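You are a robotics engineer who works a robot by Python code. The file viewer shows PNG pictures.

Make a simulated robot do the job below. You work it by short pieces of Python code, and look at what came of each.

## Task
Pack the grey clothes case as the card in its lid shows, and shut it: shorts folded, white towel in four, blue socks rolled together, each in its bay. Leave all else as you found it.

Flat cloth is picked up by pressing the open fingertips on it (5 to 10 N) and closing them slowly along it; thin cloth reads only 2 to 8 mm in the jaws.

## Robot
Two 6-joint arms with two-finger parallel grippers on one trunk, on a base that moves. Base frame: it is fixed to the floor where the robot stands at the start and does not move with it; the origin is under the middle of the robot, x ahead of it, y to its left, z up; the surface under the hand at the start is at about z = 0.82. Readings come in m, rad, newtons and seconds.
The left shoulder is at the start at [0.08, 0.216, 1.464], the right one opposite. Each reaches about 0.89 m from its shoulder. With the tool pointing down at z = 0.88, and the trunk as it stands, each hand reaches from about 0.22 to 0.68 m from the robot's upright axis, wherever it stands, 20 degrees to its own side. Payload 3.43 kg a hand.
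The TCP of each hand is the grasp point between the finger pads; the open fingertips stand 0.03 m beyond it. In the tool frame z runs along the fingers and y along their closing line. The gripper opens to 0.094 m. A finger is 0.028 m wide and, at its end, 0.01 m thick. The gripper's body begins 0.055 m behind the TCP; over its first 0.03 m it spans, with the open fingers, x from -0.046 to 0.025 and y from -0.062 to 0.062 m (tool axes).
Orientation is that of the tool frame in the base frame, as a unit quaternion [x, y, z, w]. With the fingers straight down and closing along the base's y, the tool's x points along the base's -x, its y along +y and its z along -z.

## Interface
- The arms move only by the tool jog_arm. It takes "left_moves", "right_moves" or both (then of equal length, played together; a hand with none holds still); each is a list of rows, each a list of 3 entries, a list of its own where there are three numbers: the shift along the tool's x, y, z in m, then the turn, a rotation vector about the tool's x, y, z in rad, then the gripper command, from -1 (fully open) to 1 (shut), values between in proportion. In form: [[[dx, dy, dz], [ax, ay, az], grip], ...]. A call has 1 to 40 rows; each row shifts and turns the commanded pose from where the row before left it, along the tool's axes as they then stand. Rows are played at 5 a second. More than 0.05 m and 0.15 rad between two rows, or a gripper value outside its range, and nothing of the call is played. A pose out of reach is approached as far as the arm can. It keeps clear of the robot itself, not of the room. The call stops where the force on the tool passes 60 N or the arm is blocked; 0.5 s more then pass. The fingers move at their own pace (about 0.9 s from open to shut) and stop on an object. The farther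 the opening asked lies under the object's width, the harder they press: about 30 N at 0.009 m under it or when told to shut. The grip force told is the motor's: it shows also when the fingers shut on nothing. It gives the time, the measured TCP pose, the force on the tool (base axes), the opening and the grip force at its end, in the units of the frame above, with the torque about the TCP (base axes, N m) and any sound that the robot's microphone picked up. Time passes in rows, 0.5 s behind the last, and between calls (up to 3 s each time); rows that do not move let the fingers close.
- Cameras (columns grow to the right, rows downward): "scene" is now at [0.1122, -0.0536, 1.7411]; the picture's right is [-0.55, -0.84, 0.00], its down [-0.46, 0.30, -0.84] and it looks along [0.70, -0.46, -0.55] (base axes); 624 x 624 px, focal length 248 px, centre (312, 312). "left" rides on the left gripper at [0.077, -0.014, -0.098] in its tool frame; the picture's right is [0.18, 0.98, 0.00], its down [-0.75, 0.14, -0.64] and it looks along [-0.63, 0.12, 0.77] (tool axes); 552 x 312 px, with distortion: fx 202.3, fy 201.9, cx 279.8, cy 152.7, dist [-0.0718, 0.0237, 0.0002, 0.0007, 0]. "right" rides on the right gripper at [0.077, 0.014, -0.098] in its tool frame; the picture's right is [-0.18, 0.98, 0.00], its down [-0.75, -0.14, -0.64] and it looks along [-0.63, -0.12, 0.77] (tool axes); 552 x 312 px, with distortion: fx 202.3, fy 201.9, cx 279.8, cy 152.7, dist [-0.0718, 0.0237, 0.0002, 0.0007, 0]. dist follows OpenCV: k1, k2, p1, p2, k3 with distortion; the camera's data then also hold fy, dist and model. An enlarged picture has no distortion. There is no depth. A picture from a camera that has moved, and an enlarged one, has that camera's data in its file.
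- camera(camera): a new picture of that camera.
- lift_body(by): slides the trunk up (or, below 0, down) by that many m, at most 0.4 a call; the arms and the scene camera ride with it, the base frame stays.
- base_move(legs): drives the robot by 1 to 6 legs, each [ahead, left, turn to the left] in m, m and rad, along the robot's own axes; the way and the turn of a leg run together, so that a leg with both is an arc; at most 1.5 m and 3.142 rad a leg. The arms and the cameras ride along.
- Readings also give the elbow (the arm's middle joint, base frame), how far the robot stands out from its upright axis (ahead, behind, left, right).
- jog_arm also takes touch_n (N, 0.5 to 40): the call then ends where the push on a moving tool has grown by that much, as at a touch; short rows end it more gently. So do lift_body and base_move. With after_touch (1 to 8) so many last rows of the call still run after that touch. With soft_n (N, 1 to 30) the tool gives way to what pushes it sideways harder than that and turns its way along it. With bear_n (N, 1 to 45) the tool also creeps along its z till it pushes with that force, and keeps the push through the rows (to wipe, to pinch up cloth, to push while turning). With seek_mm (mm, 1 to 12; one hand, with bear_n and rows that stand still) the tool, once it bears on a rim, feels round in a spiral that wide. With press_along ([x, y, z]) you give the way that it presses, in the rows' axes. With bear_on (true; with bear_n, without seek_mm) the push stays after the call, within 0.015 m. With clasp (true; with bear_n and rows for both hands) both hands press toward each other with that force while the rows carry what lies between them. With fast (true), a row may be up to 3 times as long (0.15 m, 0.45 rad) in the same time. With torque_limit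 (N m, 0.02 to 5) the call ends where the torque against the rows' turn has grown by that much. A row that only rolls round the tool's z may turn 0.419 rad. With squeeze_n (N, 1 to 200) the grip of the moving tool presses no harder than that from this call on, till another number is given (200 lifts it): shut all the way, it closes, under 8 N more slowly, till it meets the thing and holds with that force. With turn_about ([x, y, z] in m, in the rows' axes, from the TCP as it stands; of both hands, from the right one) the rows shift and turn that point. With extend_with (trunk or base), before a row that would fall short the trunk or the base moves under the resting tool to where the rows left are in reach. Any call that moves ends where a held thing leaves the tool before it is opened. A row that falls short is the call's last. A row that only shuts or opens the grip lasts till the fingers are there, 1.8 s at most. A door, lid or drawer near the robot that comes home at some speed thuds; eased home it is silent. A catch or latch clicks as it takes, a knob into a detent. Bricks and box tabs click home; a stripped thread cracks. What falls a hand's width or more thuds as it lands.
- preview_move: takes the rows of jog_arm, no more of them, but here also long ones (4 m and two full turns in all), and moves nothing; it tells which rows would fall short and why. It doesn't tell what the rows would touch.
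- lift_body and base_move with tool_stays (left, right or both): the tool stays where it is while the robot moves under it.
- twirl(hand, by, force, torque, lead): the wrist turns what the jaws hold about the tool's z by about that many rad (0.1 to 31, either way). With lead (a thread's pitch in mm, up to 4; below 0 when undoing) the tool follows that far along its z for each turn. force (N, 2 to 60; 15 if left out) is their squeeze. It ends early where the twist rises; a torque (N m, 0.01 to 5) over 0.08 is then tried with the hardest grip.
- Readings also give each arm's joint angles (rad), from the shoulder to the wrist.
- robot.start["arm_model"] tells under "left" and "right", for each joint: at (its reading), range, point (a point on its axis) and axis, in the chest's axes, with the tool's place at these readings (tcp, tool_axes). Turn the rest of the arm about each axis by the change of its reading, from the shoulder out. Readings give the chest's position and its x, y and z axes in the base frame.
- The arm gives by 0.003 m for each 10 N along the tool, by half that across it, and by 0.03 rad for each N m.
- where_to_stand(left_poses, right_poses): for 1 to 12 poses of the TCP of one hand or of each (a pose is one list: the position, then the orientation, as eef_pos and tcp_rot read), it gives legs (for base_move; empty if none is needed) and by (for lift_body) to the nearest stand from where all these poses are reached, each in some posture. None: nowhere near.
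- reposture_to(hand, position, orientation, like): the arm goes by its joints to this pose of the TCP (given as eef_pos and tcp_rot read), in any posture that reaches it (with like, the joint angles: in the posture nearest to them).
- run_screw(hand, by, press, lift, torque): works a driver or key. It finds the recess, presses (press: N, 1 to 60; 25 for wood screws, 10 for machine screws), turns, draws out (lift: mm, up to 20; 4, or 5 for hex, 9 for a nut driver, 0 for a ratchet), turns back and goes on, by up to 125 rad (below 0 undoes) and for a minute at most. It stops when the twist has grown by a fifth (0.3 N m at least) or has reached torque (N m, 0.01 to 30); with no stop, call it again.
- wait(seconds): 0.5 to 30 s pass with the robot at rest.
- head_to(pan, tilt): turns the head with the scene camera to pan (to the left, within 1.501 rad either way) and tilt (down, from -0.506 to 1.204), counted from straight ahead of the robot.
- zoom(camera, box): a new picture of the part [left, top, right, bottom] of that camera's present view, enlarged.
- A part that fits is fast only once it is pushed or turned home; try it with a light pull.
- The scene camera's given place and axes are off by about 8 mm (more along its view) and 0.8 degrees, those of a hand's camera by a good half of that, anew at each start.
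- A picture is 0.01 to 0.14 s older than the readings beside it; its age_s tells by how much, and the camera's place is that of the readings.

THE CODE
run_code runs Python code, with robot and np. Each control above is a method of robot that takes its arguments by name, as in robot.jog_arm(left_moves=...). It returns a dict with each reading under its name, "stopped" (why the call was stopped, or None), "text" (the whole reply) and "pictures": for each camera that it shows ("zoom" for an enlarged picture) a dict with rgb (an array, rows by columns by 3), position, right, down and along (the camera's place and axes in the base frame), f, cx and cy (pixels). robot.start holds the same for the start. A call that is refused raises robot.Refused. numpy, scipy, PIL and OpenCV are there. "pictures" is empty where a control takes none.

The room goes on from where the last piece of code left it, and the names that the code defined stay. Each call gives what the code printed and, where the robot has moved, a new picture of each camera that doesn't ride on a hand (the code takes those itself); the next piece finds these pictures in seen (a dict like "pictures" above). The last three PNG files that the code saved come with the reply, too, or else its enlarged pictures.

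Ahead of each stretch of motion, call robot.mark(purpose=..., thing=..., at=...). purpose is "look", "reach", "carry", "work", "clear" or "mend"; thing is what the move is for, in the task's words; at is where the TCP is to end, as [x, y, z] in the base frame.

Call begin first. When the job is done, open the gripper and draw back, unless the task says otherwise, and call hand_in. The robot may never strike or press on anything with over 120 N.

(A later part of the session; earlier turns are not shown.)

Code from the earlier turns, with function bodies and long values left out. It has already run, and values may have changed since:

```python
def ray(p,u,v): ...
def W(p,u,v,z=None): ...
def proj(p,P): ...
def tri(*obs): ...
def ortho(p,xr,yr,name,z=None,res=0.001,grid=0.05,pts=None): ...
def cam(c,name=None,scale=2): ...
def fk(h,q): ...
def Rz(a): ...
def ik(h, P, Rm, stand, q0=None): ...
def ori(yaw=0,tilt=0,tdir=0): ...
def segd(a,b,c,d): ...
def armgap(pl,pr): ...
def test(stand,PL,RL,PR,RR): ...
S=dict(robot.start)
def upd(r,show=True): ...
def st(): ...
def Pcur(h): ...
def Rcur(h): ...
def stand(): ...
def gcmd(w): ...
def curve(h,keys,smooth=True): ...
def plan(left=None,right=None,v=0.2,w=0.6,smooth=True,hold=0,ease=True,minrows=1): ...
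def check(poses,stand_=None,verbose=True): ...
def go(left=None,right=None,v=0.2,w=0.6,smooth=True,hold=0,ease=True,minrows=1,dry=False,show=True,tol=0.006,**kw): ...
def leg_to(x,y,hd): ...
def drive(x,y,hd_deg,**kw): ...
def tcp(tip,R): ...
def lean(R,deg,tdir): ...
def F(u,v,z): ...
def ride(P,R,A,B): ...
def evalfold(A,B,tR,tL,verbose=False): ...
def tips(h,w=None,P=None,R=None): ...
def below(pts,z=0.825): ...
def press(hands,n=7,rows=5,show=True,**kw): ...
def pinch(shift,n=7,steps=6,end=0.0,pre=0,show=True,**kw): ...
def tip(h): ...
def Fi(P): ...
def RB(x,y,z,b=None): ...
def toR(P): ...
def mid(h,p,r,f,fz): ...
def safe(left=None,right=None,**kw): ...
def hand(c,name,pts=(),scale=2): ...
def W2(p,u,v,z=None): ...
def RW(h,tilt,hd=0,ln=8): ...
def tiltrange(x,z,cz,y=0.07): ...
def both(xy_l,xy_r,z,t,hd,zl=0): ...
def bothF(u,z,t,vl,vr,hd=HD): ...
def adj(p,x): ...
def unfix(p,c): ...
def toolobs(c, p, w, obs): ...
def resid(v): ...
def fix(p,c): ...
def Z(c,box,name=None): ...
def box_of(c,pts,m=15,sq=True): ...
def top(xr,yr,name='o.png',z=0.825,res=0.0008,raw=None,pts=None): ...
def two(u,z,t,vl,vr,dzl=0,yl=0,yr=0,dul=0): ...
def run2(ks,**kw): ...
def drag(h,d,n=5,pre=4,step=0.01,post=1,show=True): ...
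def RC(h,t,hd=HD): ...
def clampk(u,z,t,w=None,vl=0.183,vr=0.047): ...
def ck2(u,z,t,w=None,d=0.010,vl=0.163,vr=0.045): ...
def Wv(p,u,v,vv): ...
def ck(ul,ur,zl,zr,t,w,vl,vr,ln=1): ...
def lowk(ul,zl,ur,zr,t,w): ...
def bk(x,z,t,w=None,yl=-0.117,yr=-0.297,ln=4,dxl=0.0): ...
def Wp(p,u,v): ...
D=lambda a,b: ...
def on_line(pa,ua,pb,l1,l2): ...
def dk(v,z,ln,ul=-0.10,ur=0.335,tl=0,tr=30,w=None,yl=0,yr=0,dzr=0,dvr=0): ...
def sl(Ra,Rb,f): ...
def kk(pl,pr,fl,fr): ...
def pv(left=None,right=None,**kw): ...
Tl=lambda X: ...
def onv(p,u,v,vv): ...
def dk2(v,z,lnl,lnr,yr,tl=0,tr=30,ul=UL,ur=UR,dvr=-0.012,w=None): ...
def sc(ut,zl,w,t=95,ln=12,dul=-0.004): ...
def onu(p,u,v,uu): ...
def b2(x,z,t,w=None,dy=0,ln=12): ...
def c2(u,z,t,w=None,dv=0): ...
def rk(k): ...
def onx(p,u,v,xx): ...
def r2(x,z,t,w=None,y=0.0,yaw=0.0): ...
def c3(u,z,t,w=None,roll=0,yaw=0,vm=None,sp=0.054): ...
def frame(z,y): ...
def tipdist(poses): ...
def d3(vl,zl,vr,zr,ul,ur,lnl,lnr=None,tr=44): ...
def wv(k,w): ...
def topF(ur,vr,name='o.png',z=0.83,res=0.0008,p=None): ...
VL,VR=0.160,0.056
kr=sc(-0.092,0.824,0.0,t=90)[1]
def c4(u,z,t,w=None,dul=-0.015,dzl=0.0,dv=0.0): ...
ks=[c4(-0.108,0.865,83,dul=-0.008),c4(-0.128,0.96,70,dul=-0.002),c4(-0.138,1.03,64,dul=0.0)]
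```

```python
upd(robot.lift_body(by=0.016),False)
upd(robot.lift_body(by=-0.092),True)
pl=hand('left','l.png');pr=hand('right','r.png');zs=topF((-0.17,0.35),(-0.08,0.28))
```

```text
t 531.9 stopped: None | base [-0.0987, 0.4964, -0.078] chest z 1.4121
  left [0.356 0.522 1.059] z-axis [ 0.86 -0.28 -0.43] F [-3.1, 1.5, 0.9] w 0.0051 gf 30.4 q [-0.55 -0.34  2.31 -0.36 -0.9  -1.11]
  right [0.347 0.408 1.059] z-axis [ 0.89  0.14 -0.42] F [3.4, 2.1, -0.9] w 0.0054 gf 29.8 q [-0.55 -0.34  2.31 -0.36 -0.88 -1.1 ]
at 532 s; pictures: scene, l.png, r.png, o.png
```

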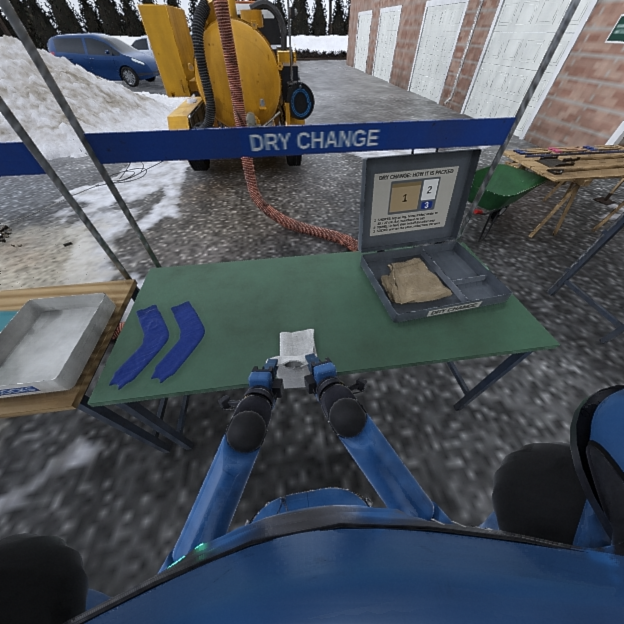

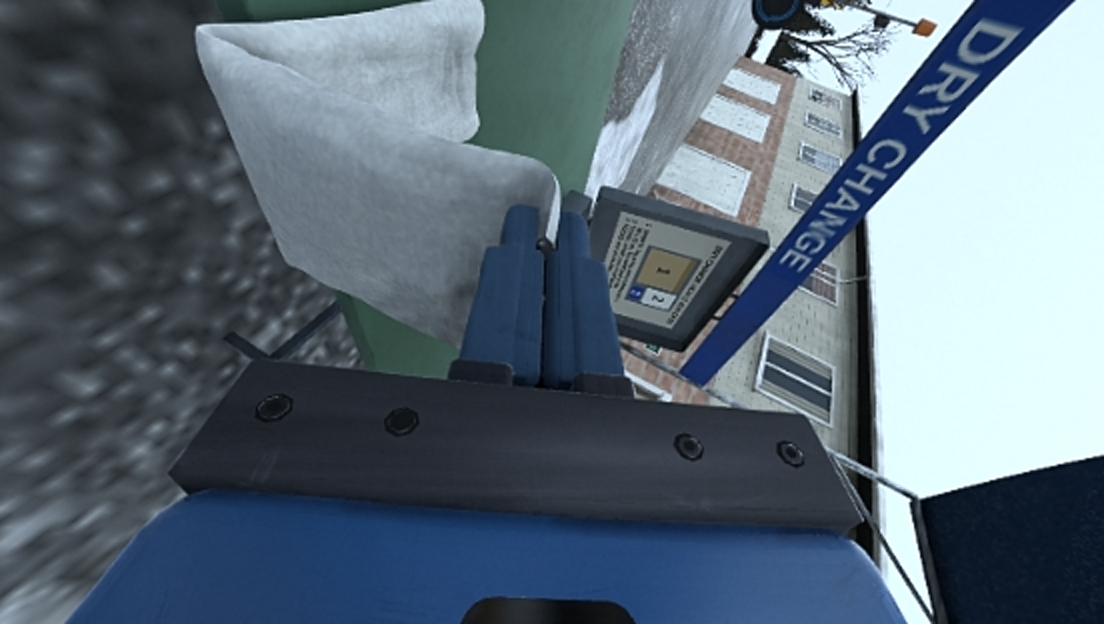

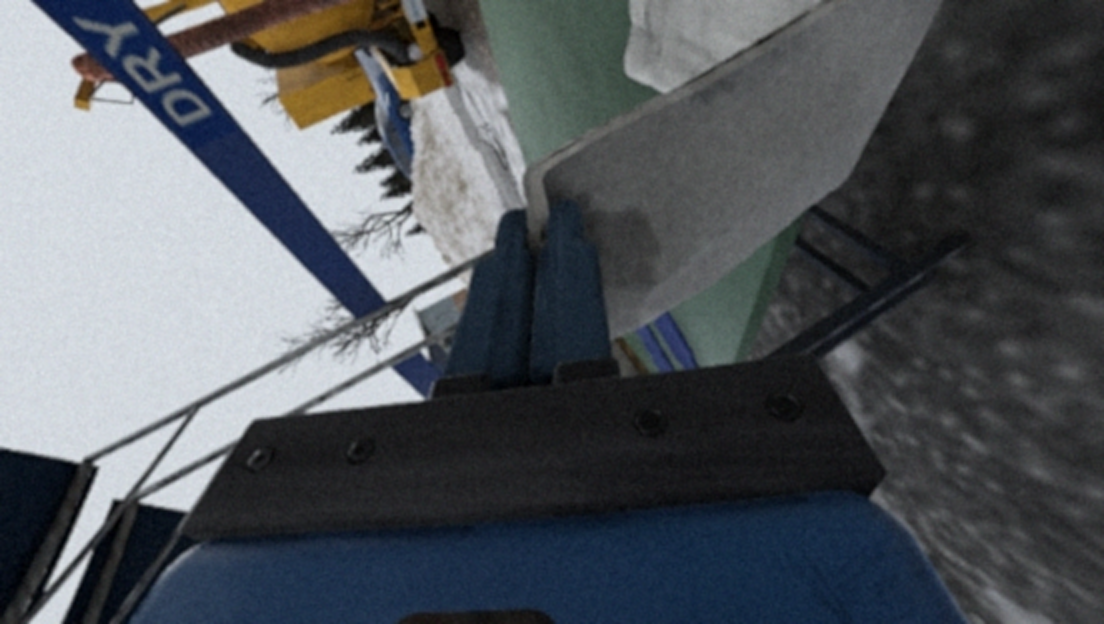

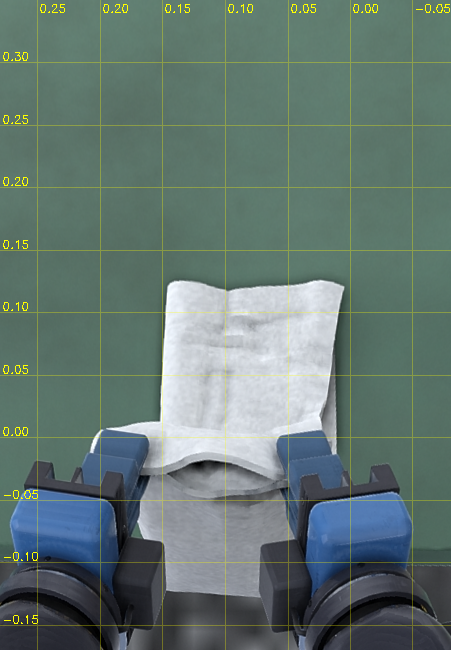

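```python
ks=[c4(-0.075,1.03,50,dul=0,dv=-0.018),c4(0.015,0.965,32,dul=0,dv=-0.027),c4(0.065,0.905,20,dul=0,dv=-0.030),c4(0.082,0.864,15,dul=0,dv=-0.030)]
go([k[0] for k in ks],[k[1] for k in ks],v=0.1,w=0.35,dry=True)
robot.mark(purpose='work',thing='white towel',at=ks[-1][0][0].tolist())
run2(ks,v=0.1,w=0.35)
pl=hand('left','l.png');pr=hand('right','r.png');zs=topF((-0.17,0.35),(-0.08,0.28),z=0.84)
```

```text
left rows 18 max err 0.000 at 13 min elbow z 1.05 max dq 0.17 end q [-0.25  0.72  0.72  0.15 -1.14 -1.39]
right rows 18 max err 0.000 at 2 min elbow z 1.05 max dq 0.15 end q [-0.16  0.67  0.82  0.18 -1.2  -1.48]
min arm gap 0.11 at 0
every row is in reach
t 536.5 stopped: None | base [-0.0988, 0.4964, -0.078] chest z 1.4121
  left [0.593 0.475 0.892] z-axis [ 0.24 -0.23 -0.94] F [-1.7, 2.3, 1.7] w 0.0051 gf 30.0 q [-0.26  0.71  0.73  0.15 -1.14 -1.39]
  right [0.584 0.359 0.891] z-axis [ 0.26  0.18 -0.95] F [3.3, -0.7, 0.3] w 0.0054 gf 30.2 q [-0.15  0.66  0.83  0.18 -1.21 -1.49]
at 537 s; pictures: scene, l.png, r.png, o.png
```

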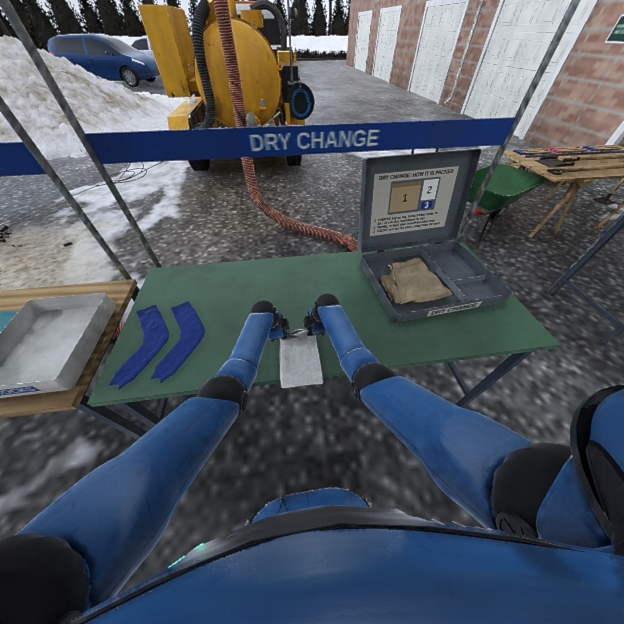

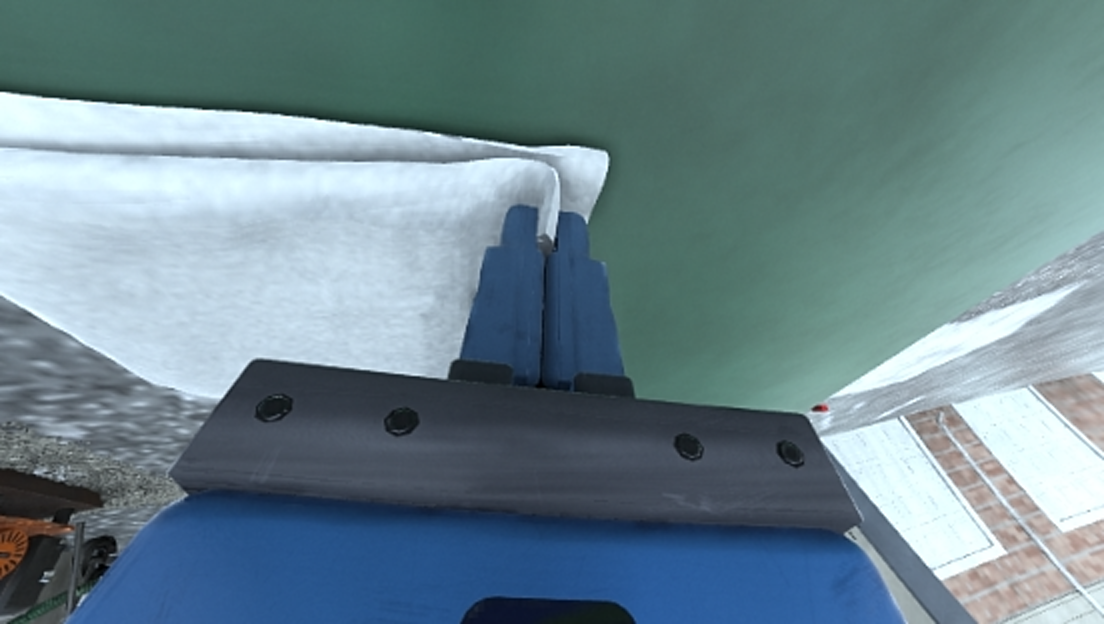

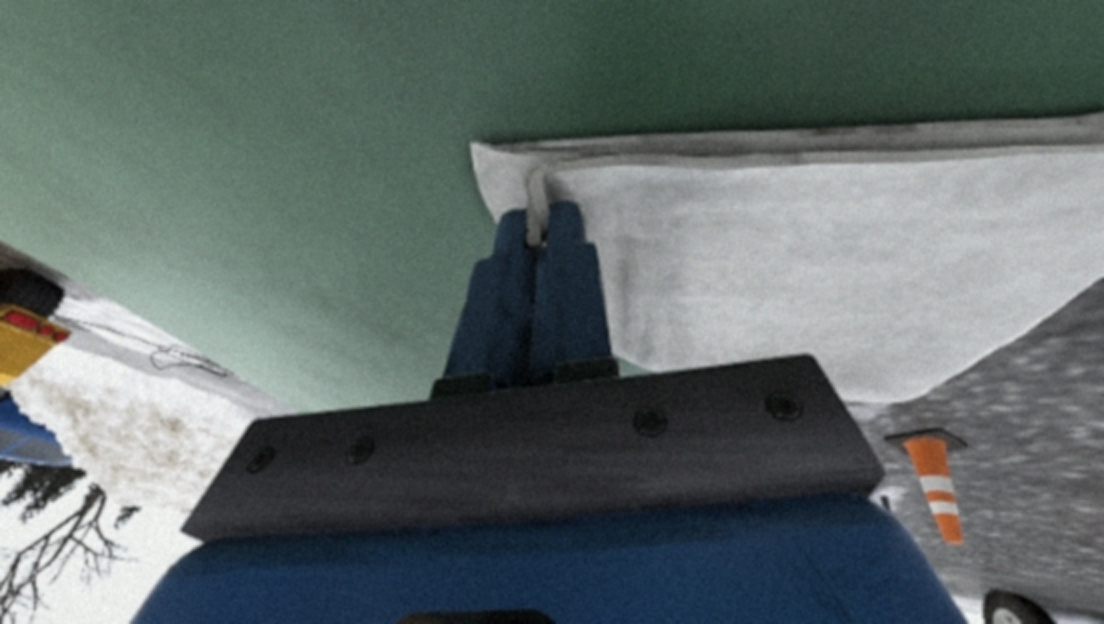

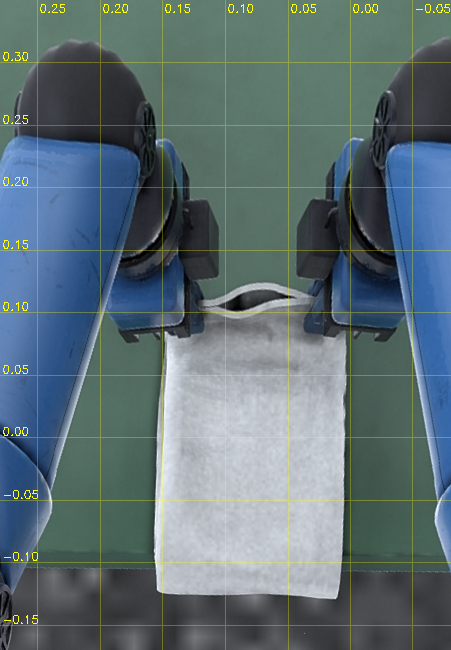

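```python
k0=c4(0.084,0.864,15,w=0.026,dul=0,dv=-0.030)
run2([k0],hold=2,show=False)
robot.mark(purpose='clear',thing='white towel',at=c4(-0.15,0.95,60,dul=0,dv=-0.026)[0][0].tolist())
run2([c4(0.108,0.878,24,w=0.03,dul=0,dv=-0.030),c4(0.10,0.93,30,w=0.045,dul=0,dv=-0.030),c4(-0.10,0.95,55,w=0.07,dul=0,dv=-0.026),c4(-0.175,0.90,70,w=0.08,dul=0,dv=-0.026)],v=0.15,w=0.45)
pl=hand('left','l.png');pr=hand('right','r.png');zs=topF((-0.2,0.2),(-0.06,0.22),z=0.84,res=0.0006)
```

```text
t 541.1 stopped: None | base [-0.0988, 0.4964, -0.078] chest z 1.4121
  left [0.317 0.499 0.912] z-axis [ 0.9  -0.28 -0.34] F [-2.8, 2.3, 1.5] w 0.079 gf 0.1 q [-0.78 -0.4   1.82 -1.15 -0.58 -0.21]
  right [0.308 0.385 0.909] z-axis [ 0.94  0.13 -0.33] F [3.7, 2.3, 1.0] w 0.0784 gf 0.0 q [-0.56 -0.48  1.86 -1.12 -0.36 -0.29]
at 541 s; pictures: scene, l.png, r.png, o.png
```

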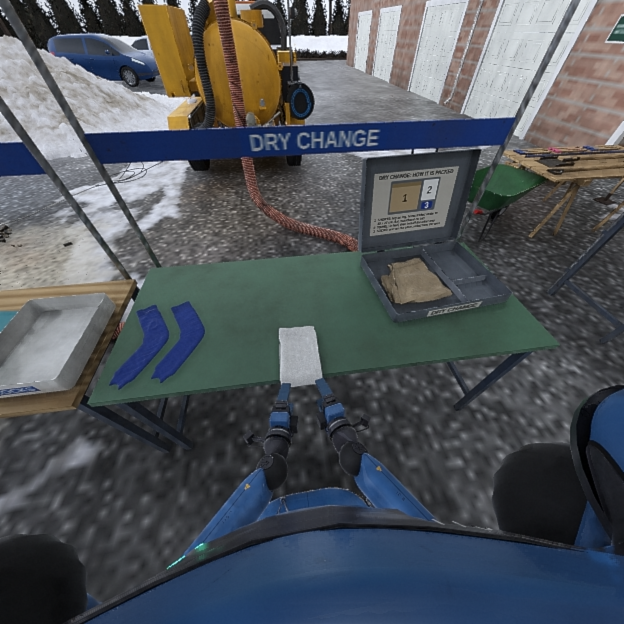

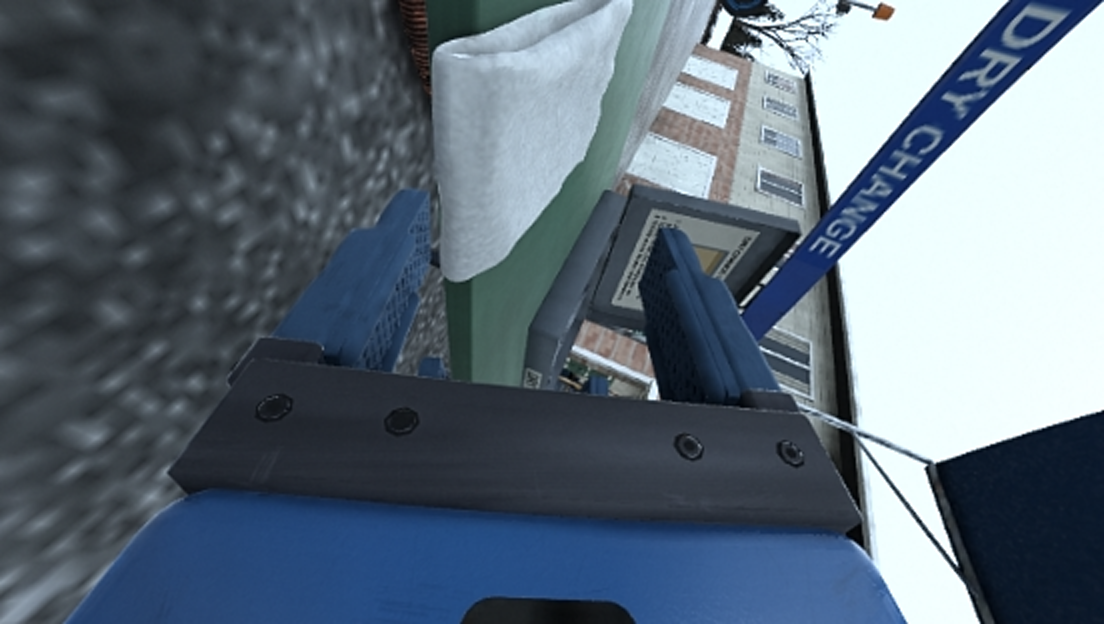

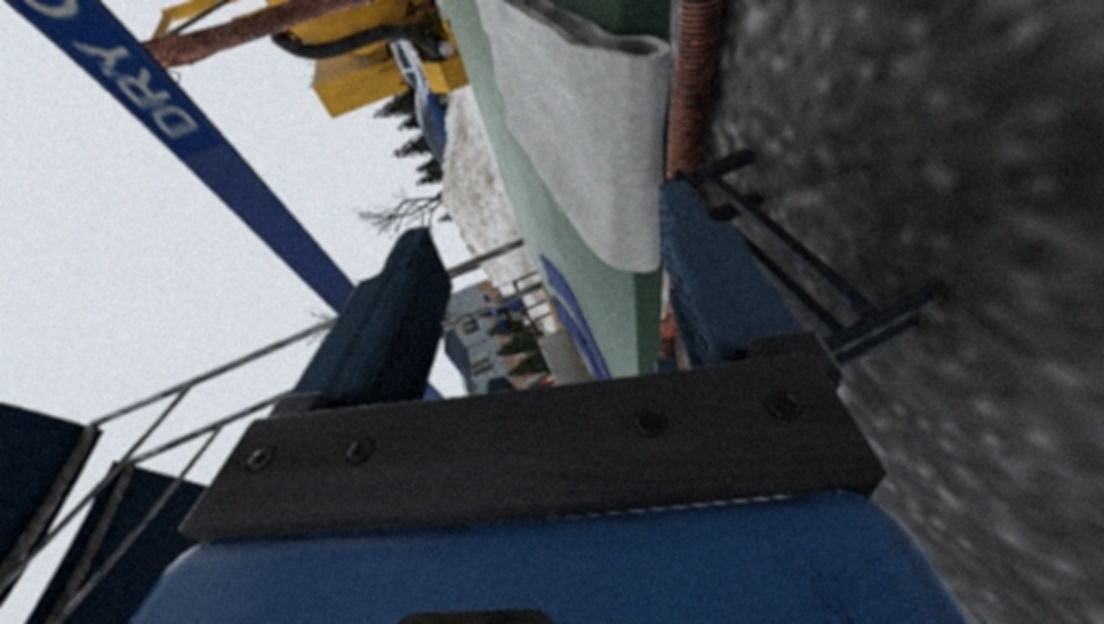

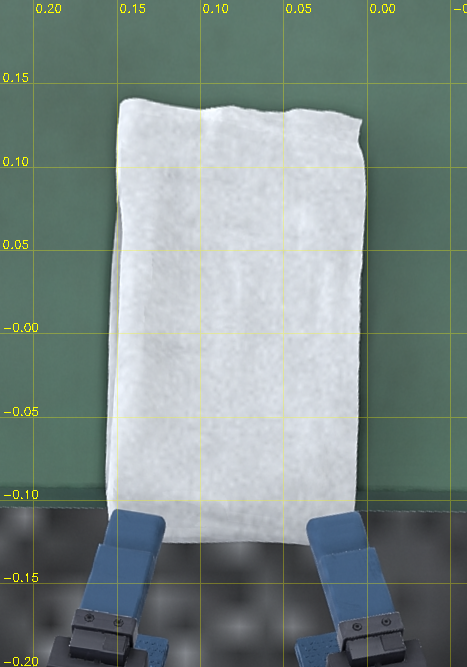

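```python
za=Z('left',[190,0,330,80],'zl.png');zr=Z('right',[240,0,380,80],'zr.png')
print('left',[onv(pl,u/2,v/2,0.154).round(3).tolist() for u,v in[(433,50),(445,42),(450,57),(490,32)]])
print('right',[onv(pr,u/2,v/2,0.008).round(3).tolist() for u,v in[(669,47),(650,36),(645,55),(600,25)]])
```

```text
left [[-0.105, 0.154, 0.81], [-0.093, 0.154, 0.809], [-0.106, 0.154, 0.82], [-0.064, 0.154, 0.818]]
right [[-0.118, 0.008, 0.816], [-0.1, 0.008, 0.815], [-0.117, 0.008, 0.827], [-0.068, 0.008, 0.824]]
at 541 s; pictures: zl.png, zr.png
```

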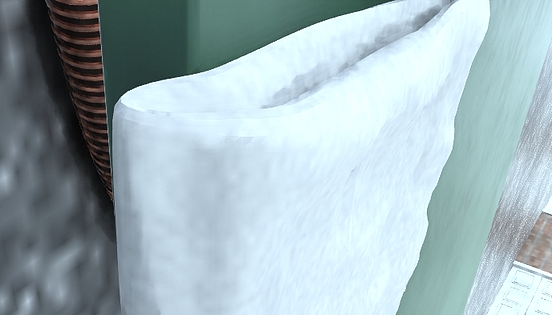

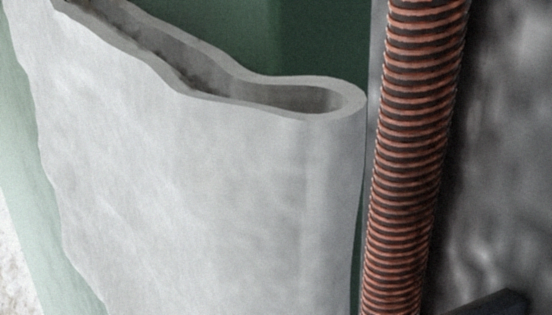

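```python
VL,VR=0.142,0.039
ks=[sc(-0.16,0.80,0.075,t=84,dul=0),sc(-0.128,0.787,0.07,t=90,dul=0),sc(-0.090,0.789,0.066,t=91,dul=0),sc(-0.090,0.808,0.042,t=90,dul=0)]
robot.mark(purpose='reach',thing='white towel',at=ks[-1][0][0].tolist())
run2(ks,v=0.08,w=0.25)
za=Z('left',[200,40,360,170],'zl.png');zr=Z('right',[200,40,360,170],'zr.png');zs=Z('scene',[260,345,340,415],'zs.png')
```

```text
t 544.0 stopped: None | base [-0.0988, 0.4964, -0.078] chest z 1.4121
  left [0.401 0.503 0.829] z-axis [ 0.96 -0.28  0.01] F [-3.7, 1.2, 0.9] w 0.0422 gf 0.0 q [-0.55 -0.04  0.96 -2.61 -0.73  1.16]
  right [0.391 0.387 0.829] z-axis [ 0.99  0.14 -0.  ] F [2.9, 0.4, -3.1] w 0.0419 gf 0.1 q [-0.42 -0.1   1.03 -2.8  -0.66  1.3 ]
at 544 s; pictures: scene, zl.png, zr.png, zs.png
```

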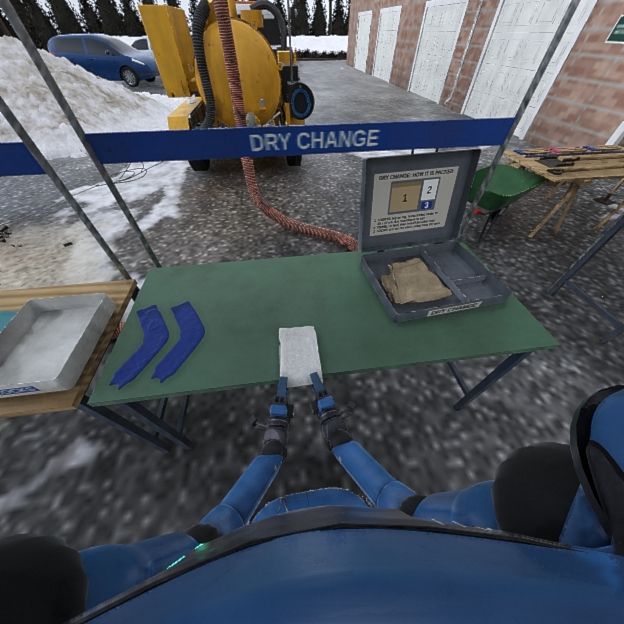

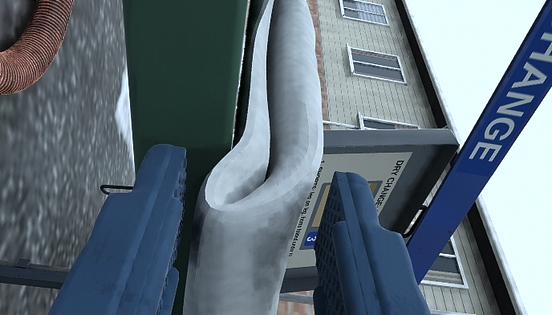

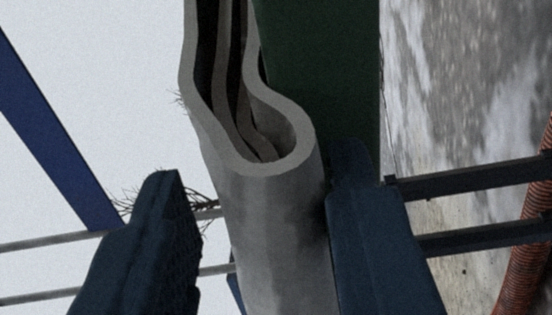

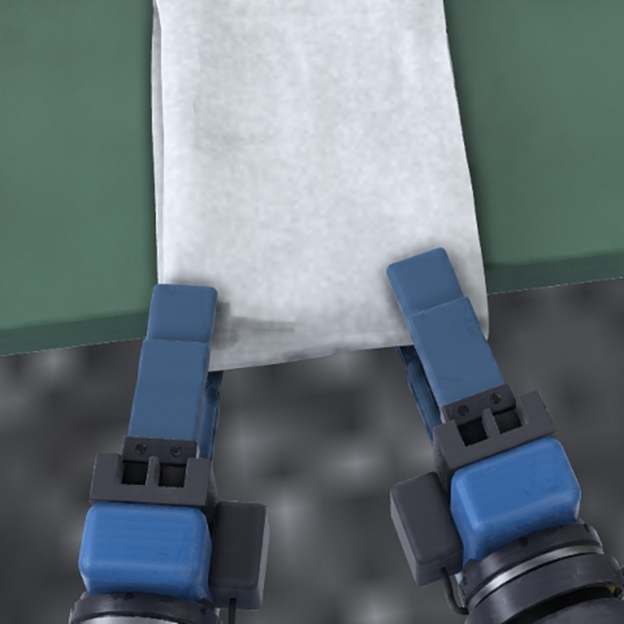

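```python
run2([sc(-0.090,0.825,0.0,t=90,dul=0)],v=0.05,hold=3,minrows=4)
B2=(0.16,-0.23,np.radians(-10),1.41);A=stand();SP=(VL-VR)/2
YL,YR=-0.468+SP+0.008,-0.468-SP+0.008
kl,kr=b2(0.90,1.17,62)
ks=[c4(-0.088,0.86,84,dul=0),c4(0.0,1.02,62,dul=0),c4(0.08,1.13,60,dul=0,dv=-0.03),(rk(kl),rk(kr))]
if min(S['left_grip_width'],S['right_grip_width'])>0.004:
    robot.mark(purpose='carry',thing='white towel',at=kl[0].tolist())
    run2(ks,v=0.12,w=0.3)
pl=hand('left','l.png');pr=hand('right','r.png')
```

```text
t 546.0 stopped: None | base [-0.0988, 0.4964, -0.078] chest z 1.4121
  left [0.401 0.501 0.826] z-axis [ 0.96 -0.28 -0.  ] F [-2.4, 3.3, 5.5] w 0.0109 gf 29.7 q [-0.56 -0.04  0.95 -2.6  -0.73  1.15]
  right [0.391 0.387 0.826] z-axis [ 0.99  0.13 -0.  ] F [3.1, -0.7, 0.0] w 0.0106 gf 26.9 q [-0.43 -0.09  1.01 -2.78 -0.68  1.29]
t 551.5 stopped: None | base [-0.0988, 0.4964, -0.078] chest z 1.4121
  left [0.63  0.394 1.182] z-axis [ 0.88 -0.12 -0.46] F [-4.3, 0.4, 1.4] w 0.0102 gf 28.6 q [-0.5   0.64  1.48 -0.43 -1.11 -1.05]
  right [0.639 0.279 1.184] z-axis [ 0.84  0.29 -0.46] F [2.1, 1.3, -2.4] w 0.0106 gf 25.7 q [ 0.04  0.56  1.63  0.43 -1.18 -1.85]
at 552 s; pictures: scene, l.png, r.png
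```

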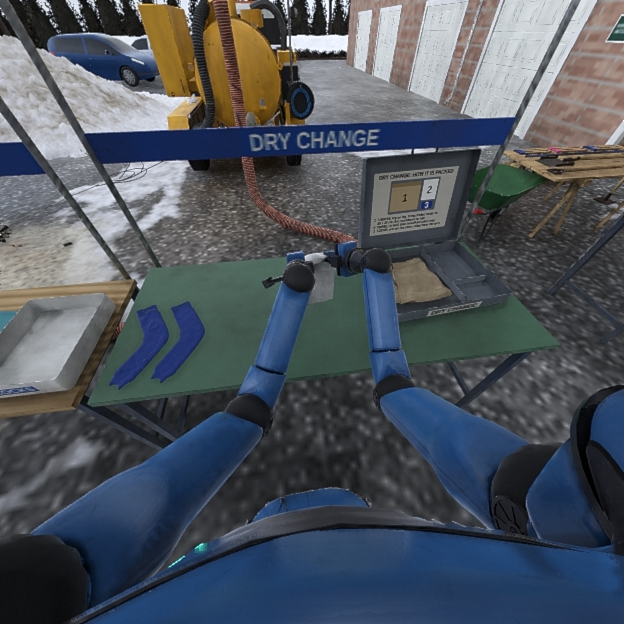

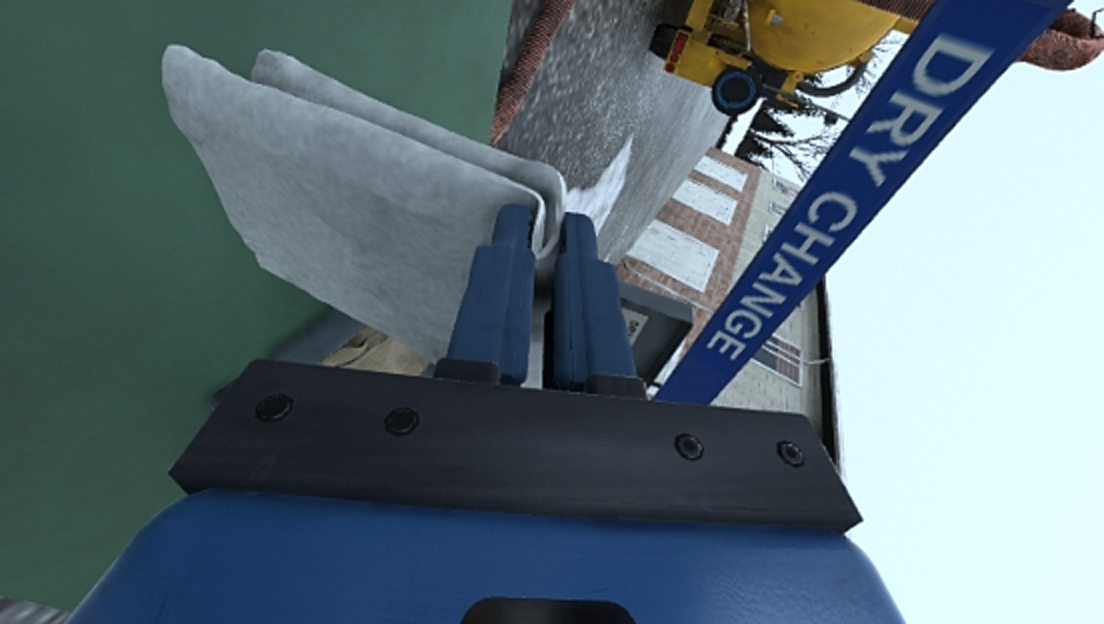

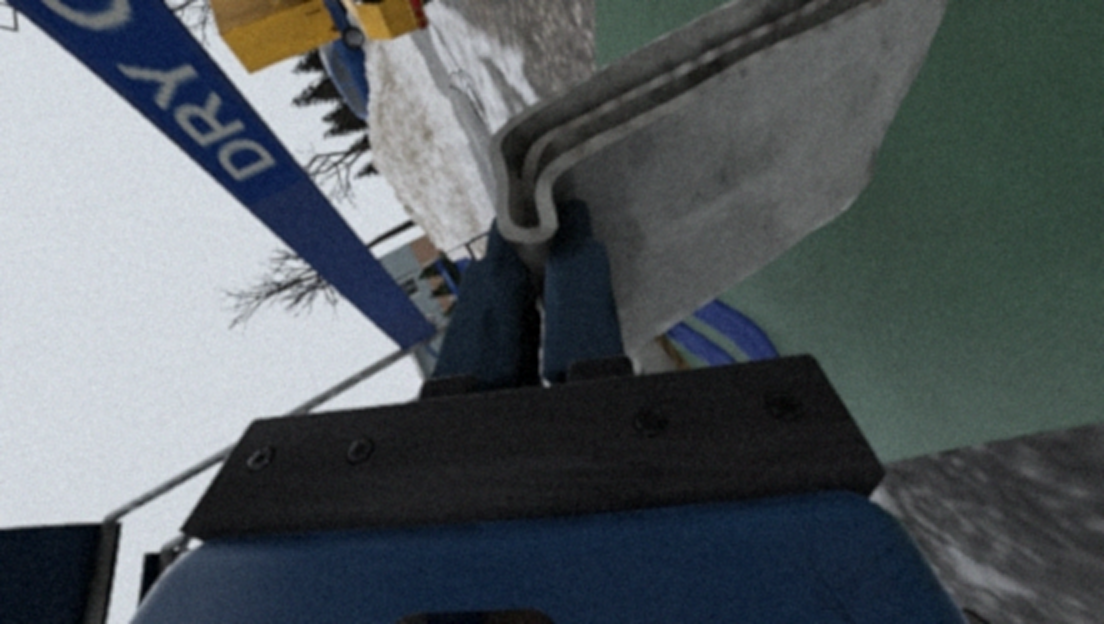

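```python
drive(B2[0],B2[1],-10)
print(tip('left'),tip('right'))
pl=hand('left','l.png');pr=hand('right','r.png');zs=Z('scene',[285,240,385,340],'zs.png')
```

```text
t 558.5 stopped: None | base [0.1748, -0.2329, -0.163] chest z 1.4121
  left [ 0.889 -0.403  1.181] z-axis [ 0.86 -0.2  -0.46] F [-1.5, 1.2, -2.4] w 0.0102 gf 28.6 q [-0.5   0.64  1.48 -0.43 -1.11 -1.05]
  right [ 0.889 -0.518  1.184] z-axis [ 0.86  0.22 -0.46] F [3.2, 0.9, 0.1] w 0.0106 gf 25.9 q [ 0.04  0.56  1.63  0.43 -1.18 -1.85]
[ 0.915 -0.409  1.168] [ 0.915 -0.512  1.17 ]
at 560 s; pictures: scene, l.png, r.png, zs.png
```

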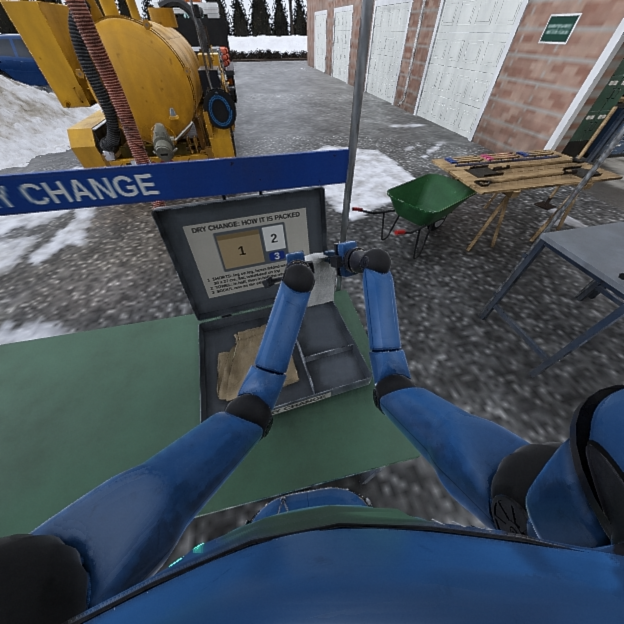

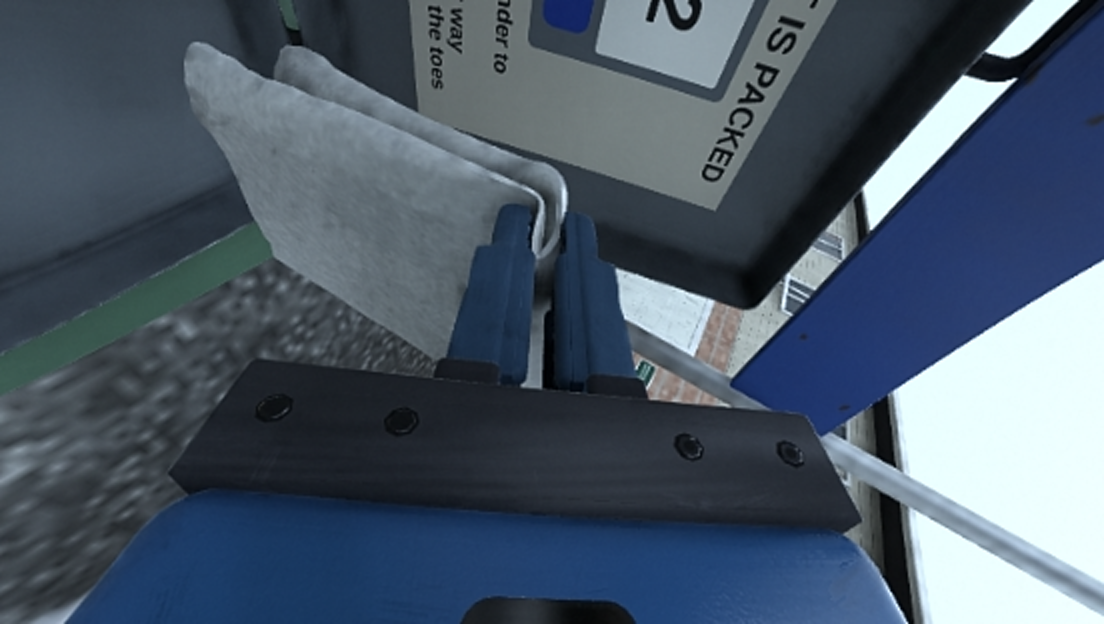

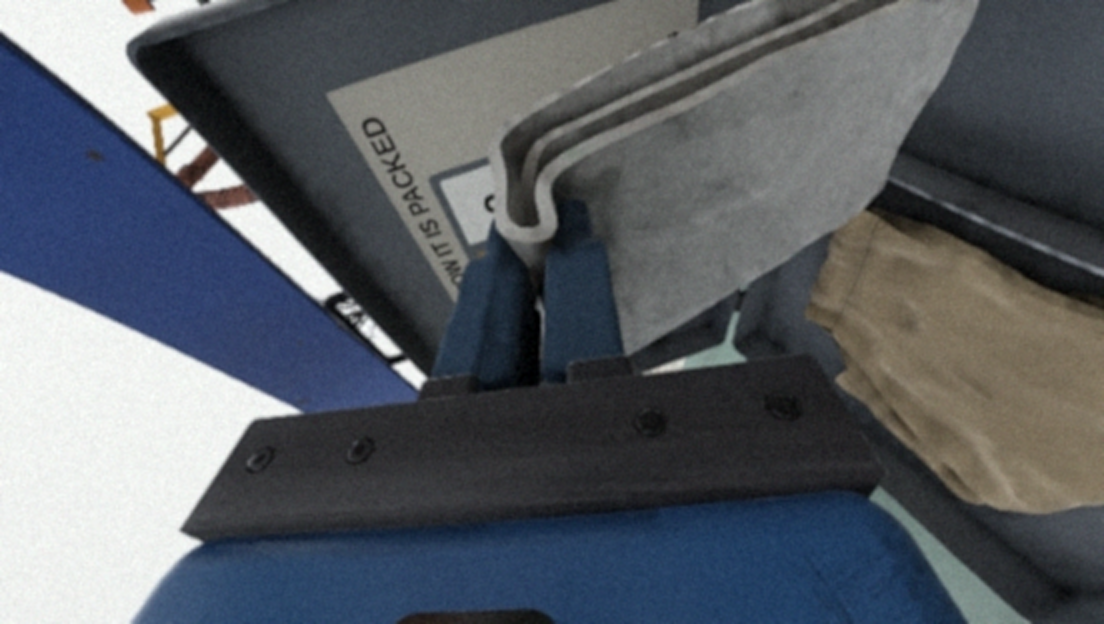

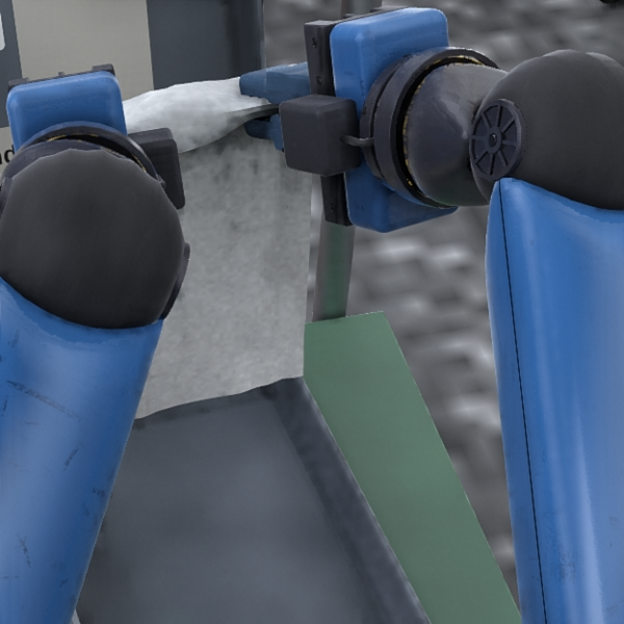

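```python
print('near R',tri((zs,303,376),(pl,273/2,256/2)))
print('near L',tri((pl,188/2,45/2),(pr,862/2,210/2)))
def ony(p,u,v,yy):
    o,d=ray(p,u,v);return o+d*(yy-o[1])/d[1]
print('far L',ony(pl,285/2,48/2,-0.397).round(3))
print('floor back',[W(zs,*uv,0.824).round(3) for uv in[(150,428),(262,400)]],'floor right',[W(zs,*uv,0.824).round(3) for uv in[(285,435),(385,620)]],'rim right',[W(zs,*uv,0.88).round(3) for uv in[(310,390),(425,615)]])
print('left cam floor',[W2(pl,*uv,0.824).round(3) for uv in[(232,180),(10,288),(215,20)]],'rim',W2(pl,298,38,0.88).round(3))
```

```text
near R (array([ 0.907, -0.544,  0.959]), [0.002407014825653584, 0.00240701482565342])
near L (array([ 0.912, -0.406,  0.958]), [0.006044716261858446, 0.006044716261858466])
far L [ 0.938 -0.397  1.007]
floor back [array([ 1.009, -0.472,  0.824]), array([ 1.01 , -0.559,  0.824])] floor right [array([ 0.972, -0.563,  0.824]), array([ 0.799, -0.569,  0.824])] rim right [array([ 0.96 , -0.574,  0.88 ]), array([ 0.76 , -0.573,  0.88 ])]
left cam floor [array([ 0.956, -0.572,  0.824]), array([ 0.795, -0.581,  0.824]), array([ 0.998, -0.449,  0.824])] rim [ 1.026 -0.449  0.88 ]
at 560 s; pictures: none, as the robot has not moved
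```

```python
ks=[b2(0.966,1.10,62),b2(0.972,1.068,62),b2(1.002,1.040,64),b2(0.975,1.005,60),b2(0.875,0.922,54),b2(0.797,0.884,50)]
go([k[0] for k in ks],[k[1] for k in ks],v=0.08,w=0.3,dry=True)
```

```text
left rows 30 max err 0.000 at 9 min elbow z 1.08 max dq 0.13 end q [-0.61  0.32  1.21 -0.56 -0.79 -0.65]
right rows 30 max err 0.000 at 14 min elbow z 1.06 max dq 0.12 end q [ 0.08  0.17  1.43  0.54 -0.85 -2.12]
min arm gap 0.12 at 0
every row is in reach
at 561 s; pictures: scene
```

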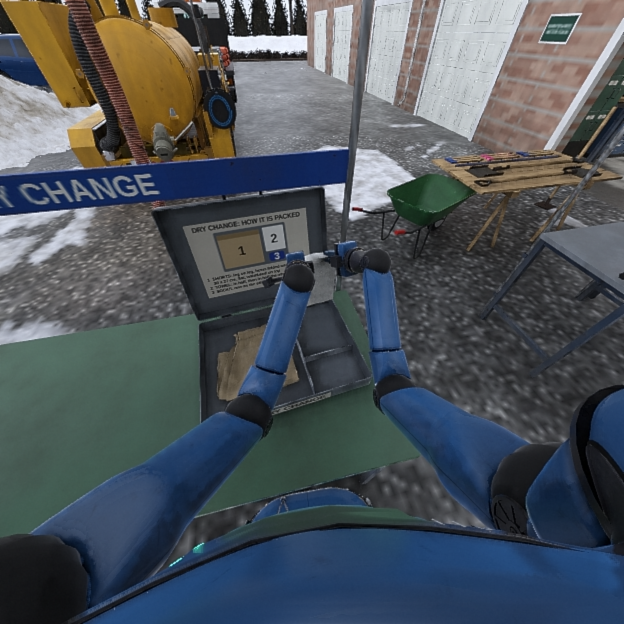

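```python
robot.mark(purpose='carry',thing='white towel',at=ks[-1][0][0].tolist())
run2(ks[:2],v=0.08,w=0.3)
pl=hand('left','l.png');pr=hand('right','r.png')
```

```text
t 563.0 stopped: None | base [0.1747, -0.2329, -0.163] chest z 1.4121
  left [ 0.946 -0.401  1.083] z-axis [ 0.86 -0.21 -0.46] F [-1.6, -0.5, 0.9] w 0.0102 gf 28.9 q [-0.44  0.7   1.05 -0.48 -0.74 -0.92]
  right [ 0.946 -0.516  1.083] z-axis [ 0.86  0.2  -0.46] F [2.2, 0.3, 1.5] w 0.0106 gf 25.3 q [ 0.02  0.62  1.19  0.5  -0.82 -2.02]
at 563 s; pictures: scene, l.png, r.png
```

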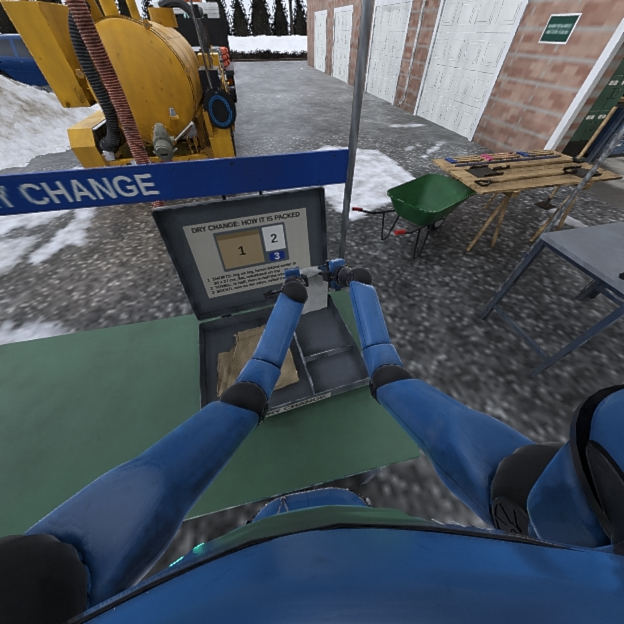

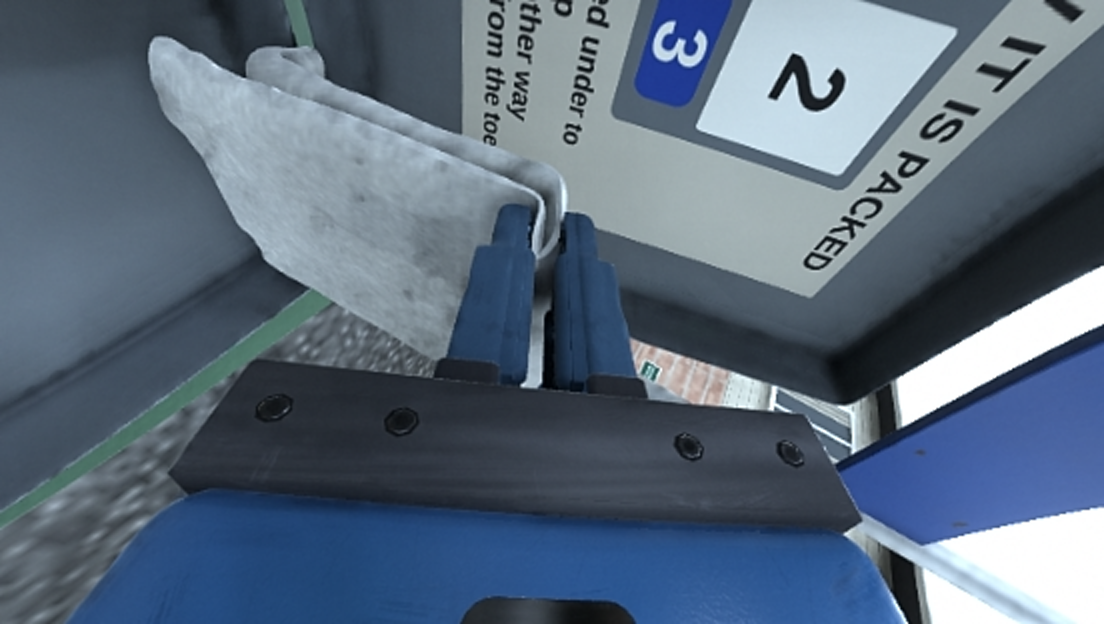

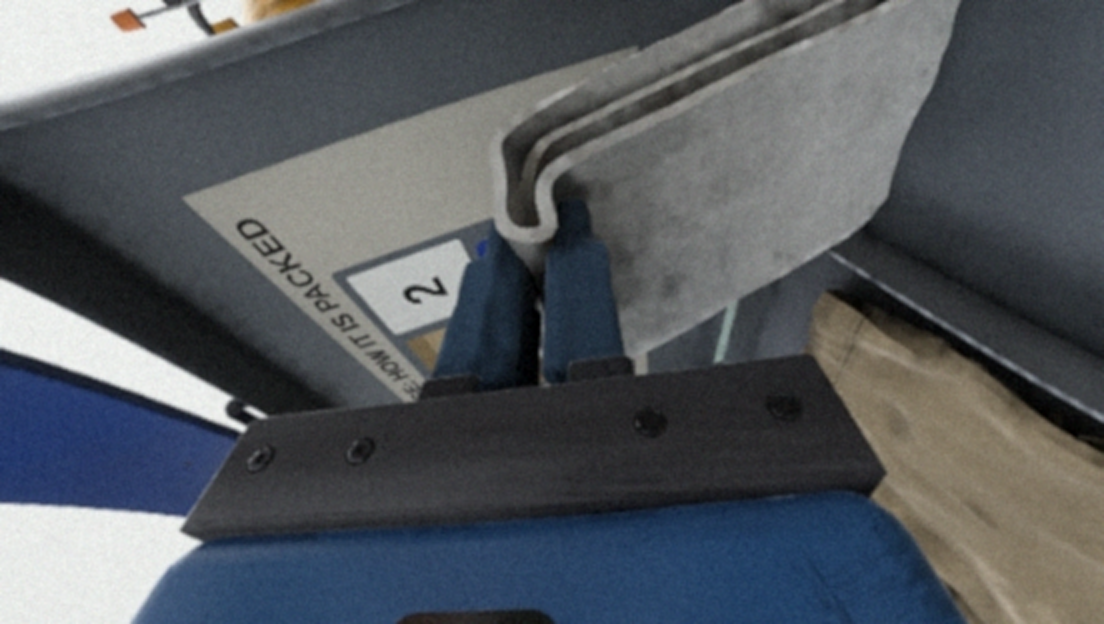

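```python
run2([b2(0.950,1.068,62),b2(0.955,1.047,62),b2(1.003,1.039,64)],v=0.06,w=0.3)
pl=hand('left','l.png');pr=hand('right','r.png')
```

```text
t 567.8 stopped: None | base [0.1748, -0.2329, -0.163] chest z 1.4121
  left [ 0.977 -0.402  1.051] z-axis [ 0.88 -0.21 -0.43] F [-4.0, -1.1, 0.0] w 0.0102 gf 28.7 q [-0.41  0.81  0.73 -0.63 -0.52 -0.76]
  right [ 0.977 -0.518  1.051] z-axis [ 0.88  0.21 -0.43] F [2.2, 1.7, 0.8] w 0.0106 gf 25.3 q [ 0.01  0.72  0.88  0.67 -0.62 -2.22]
at 568 s; pictures: scene, l.png, r.png
```

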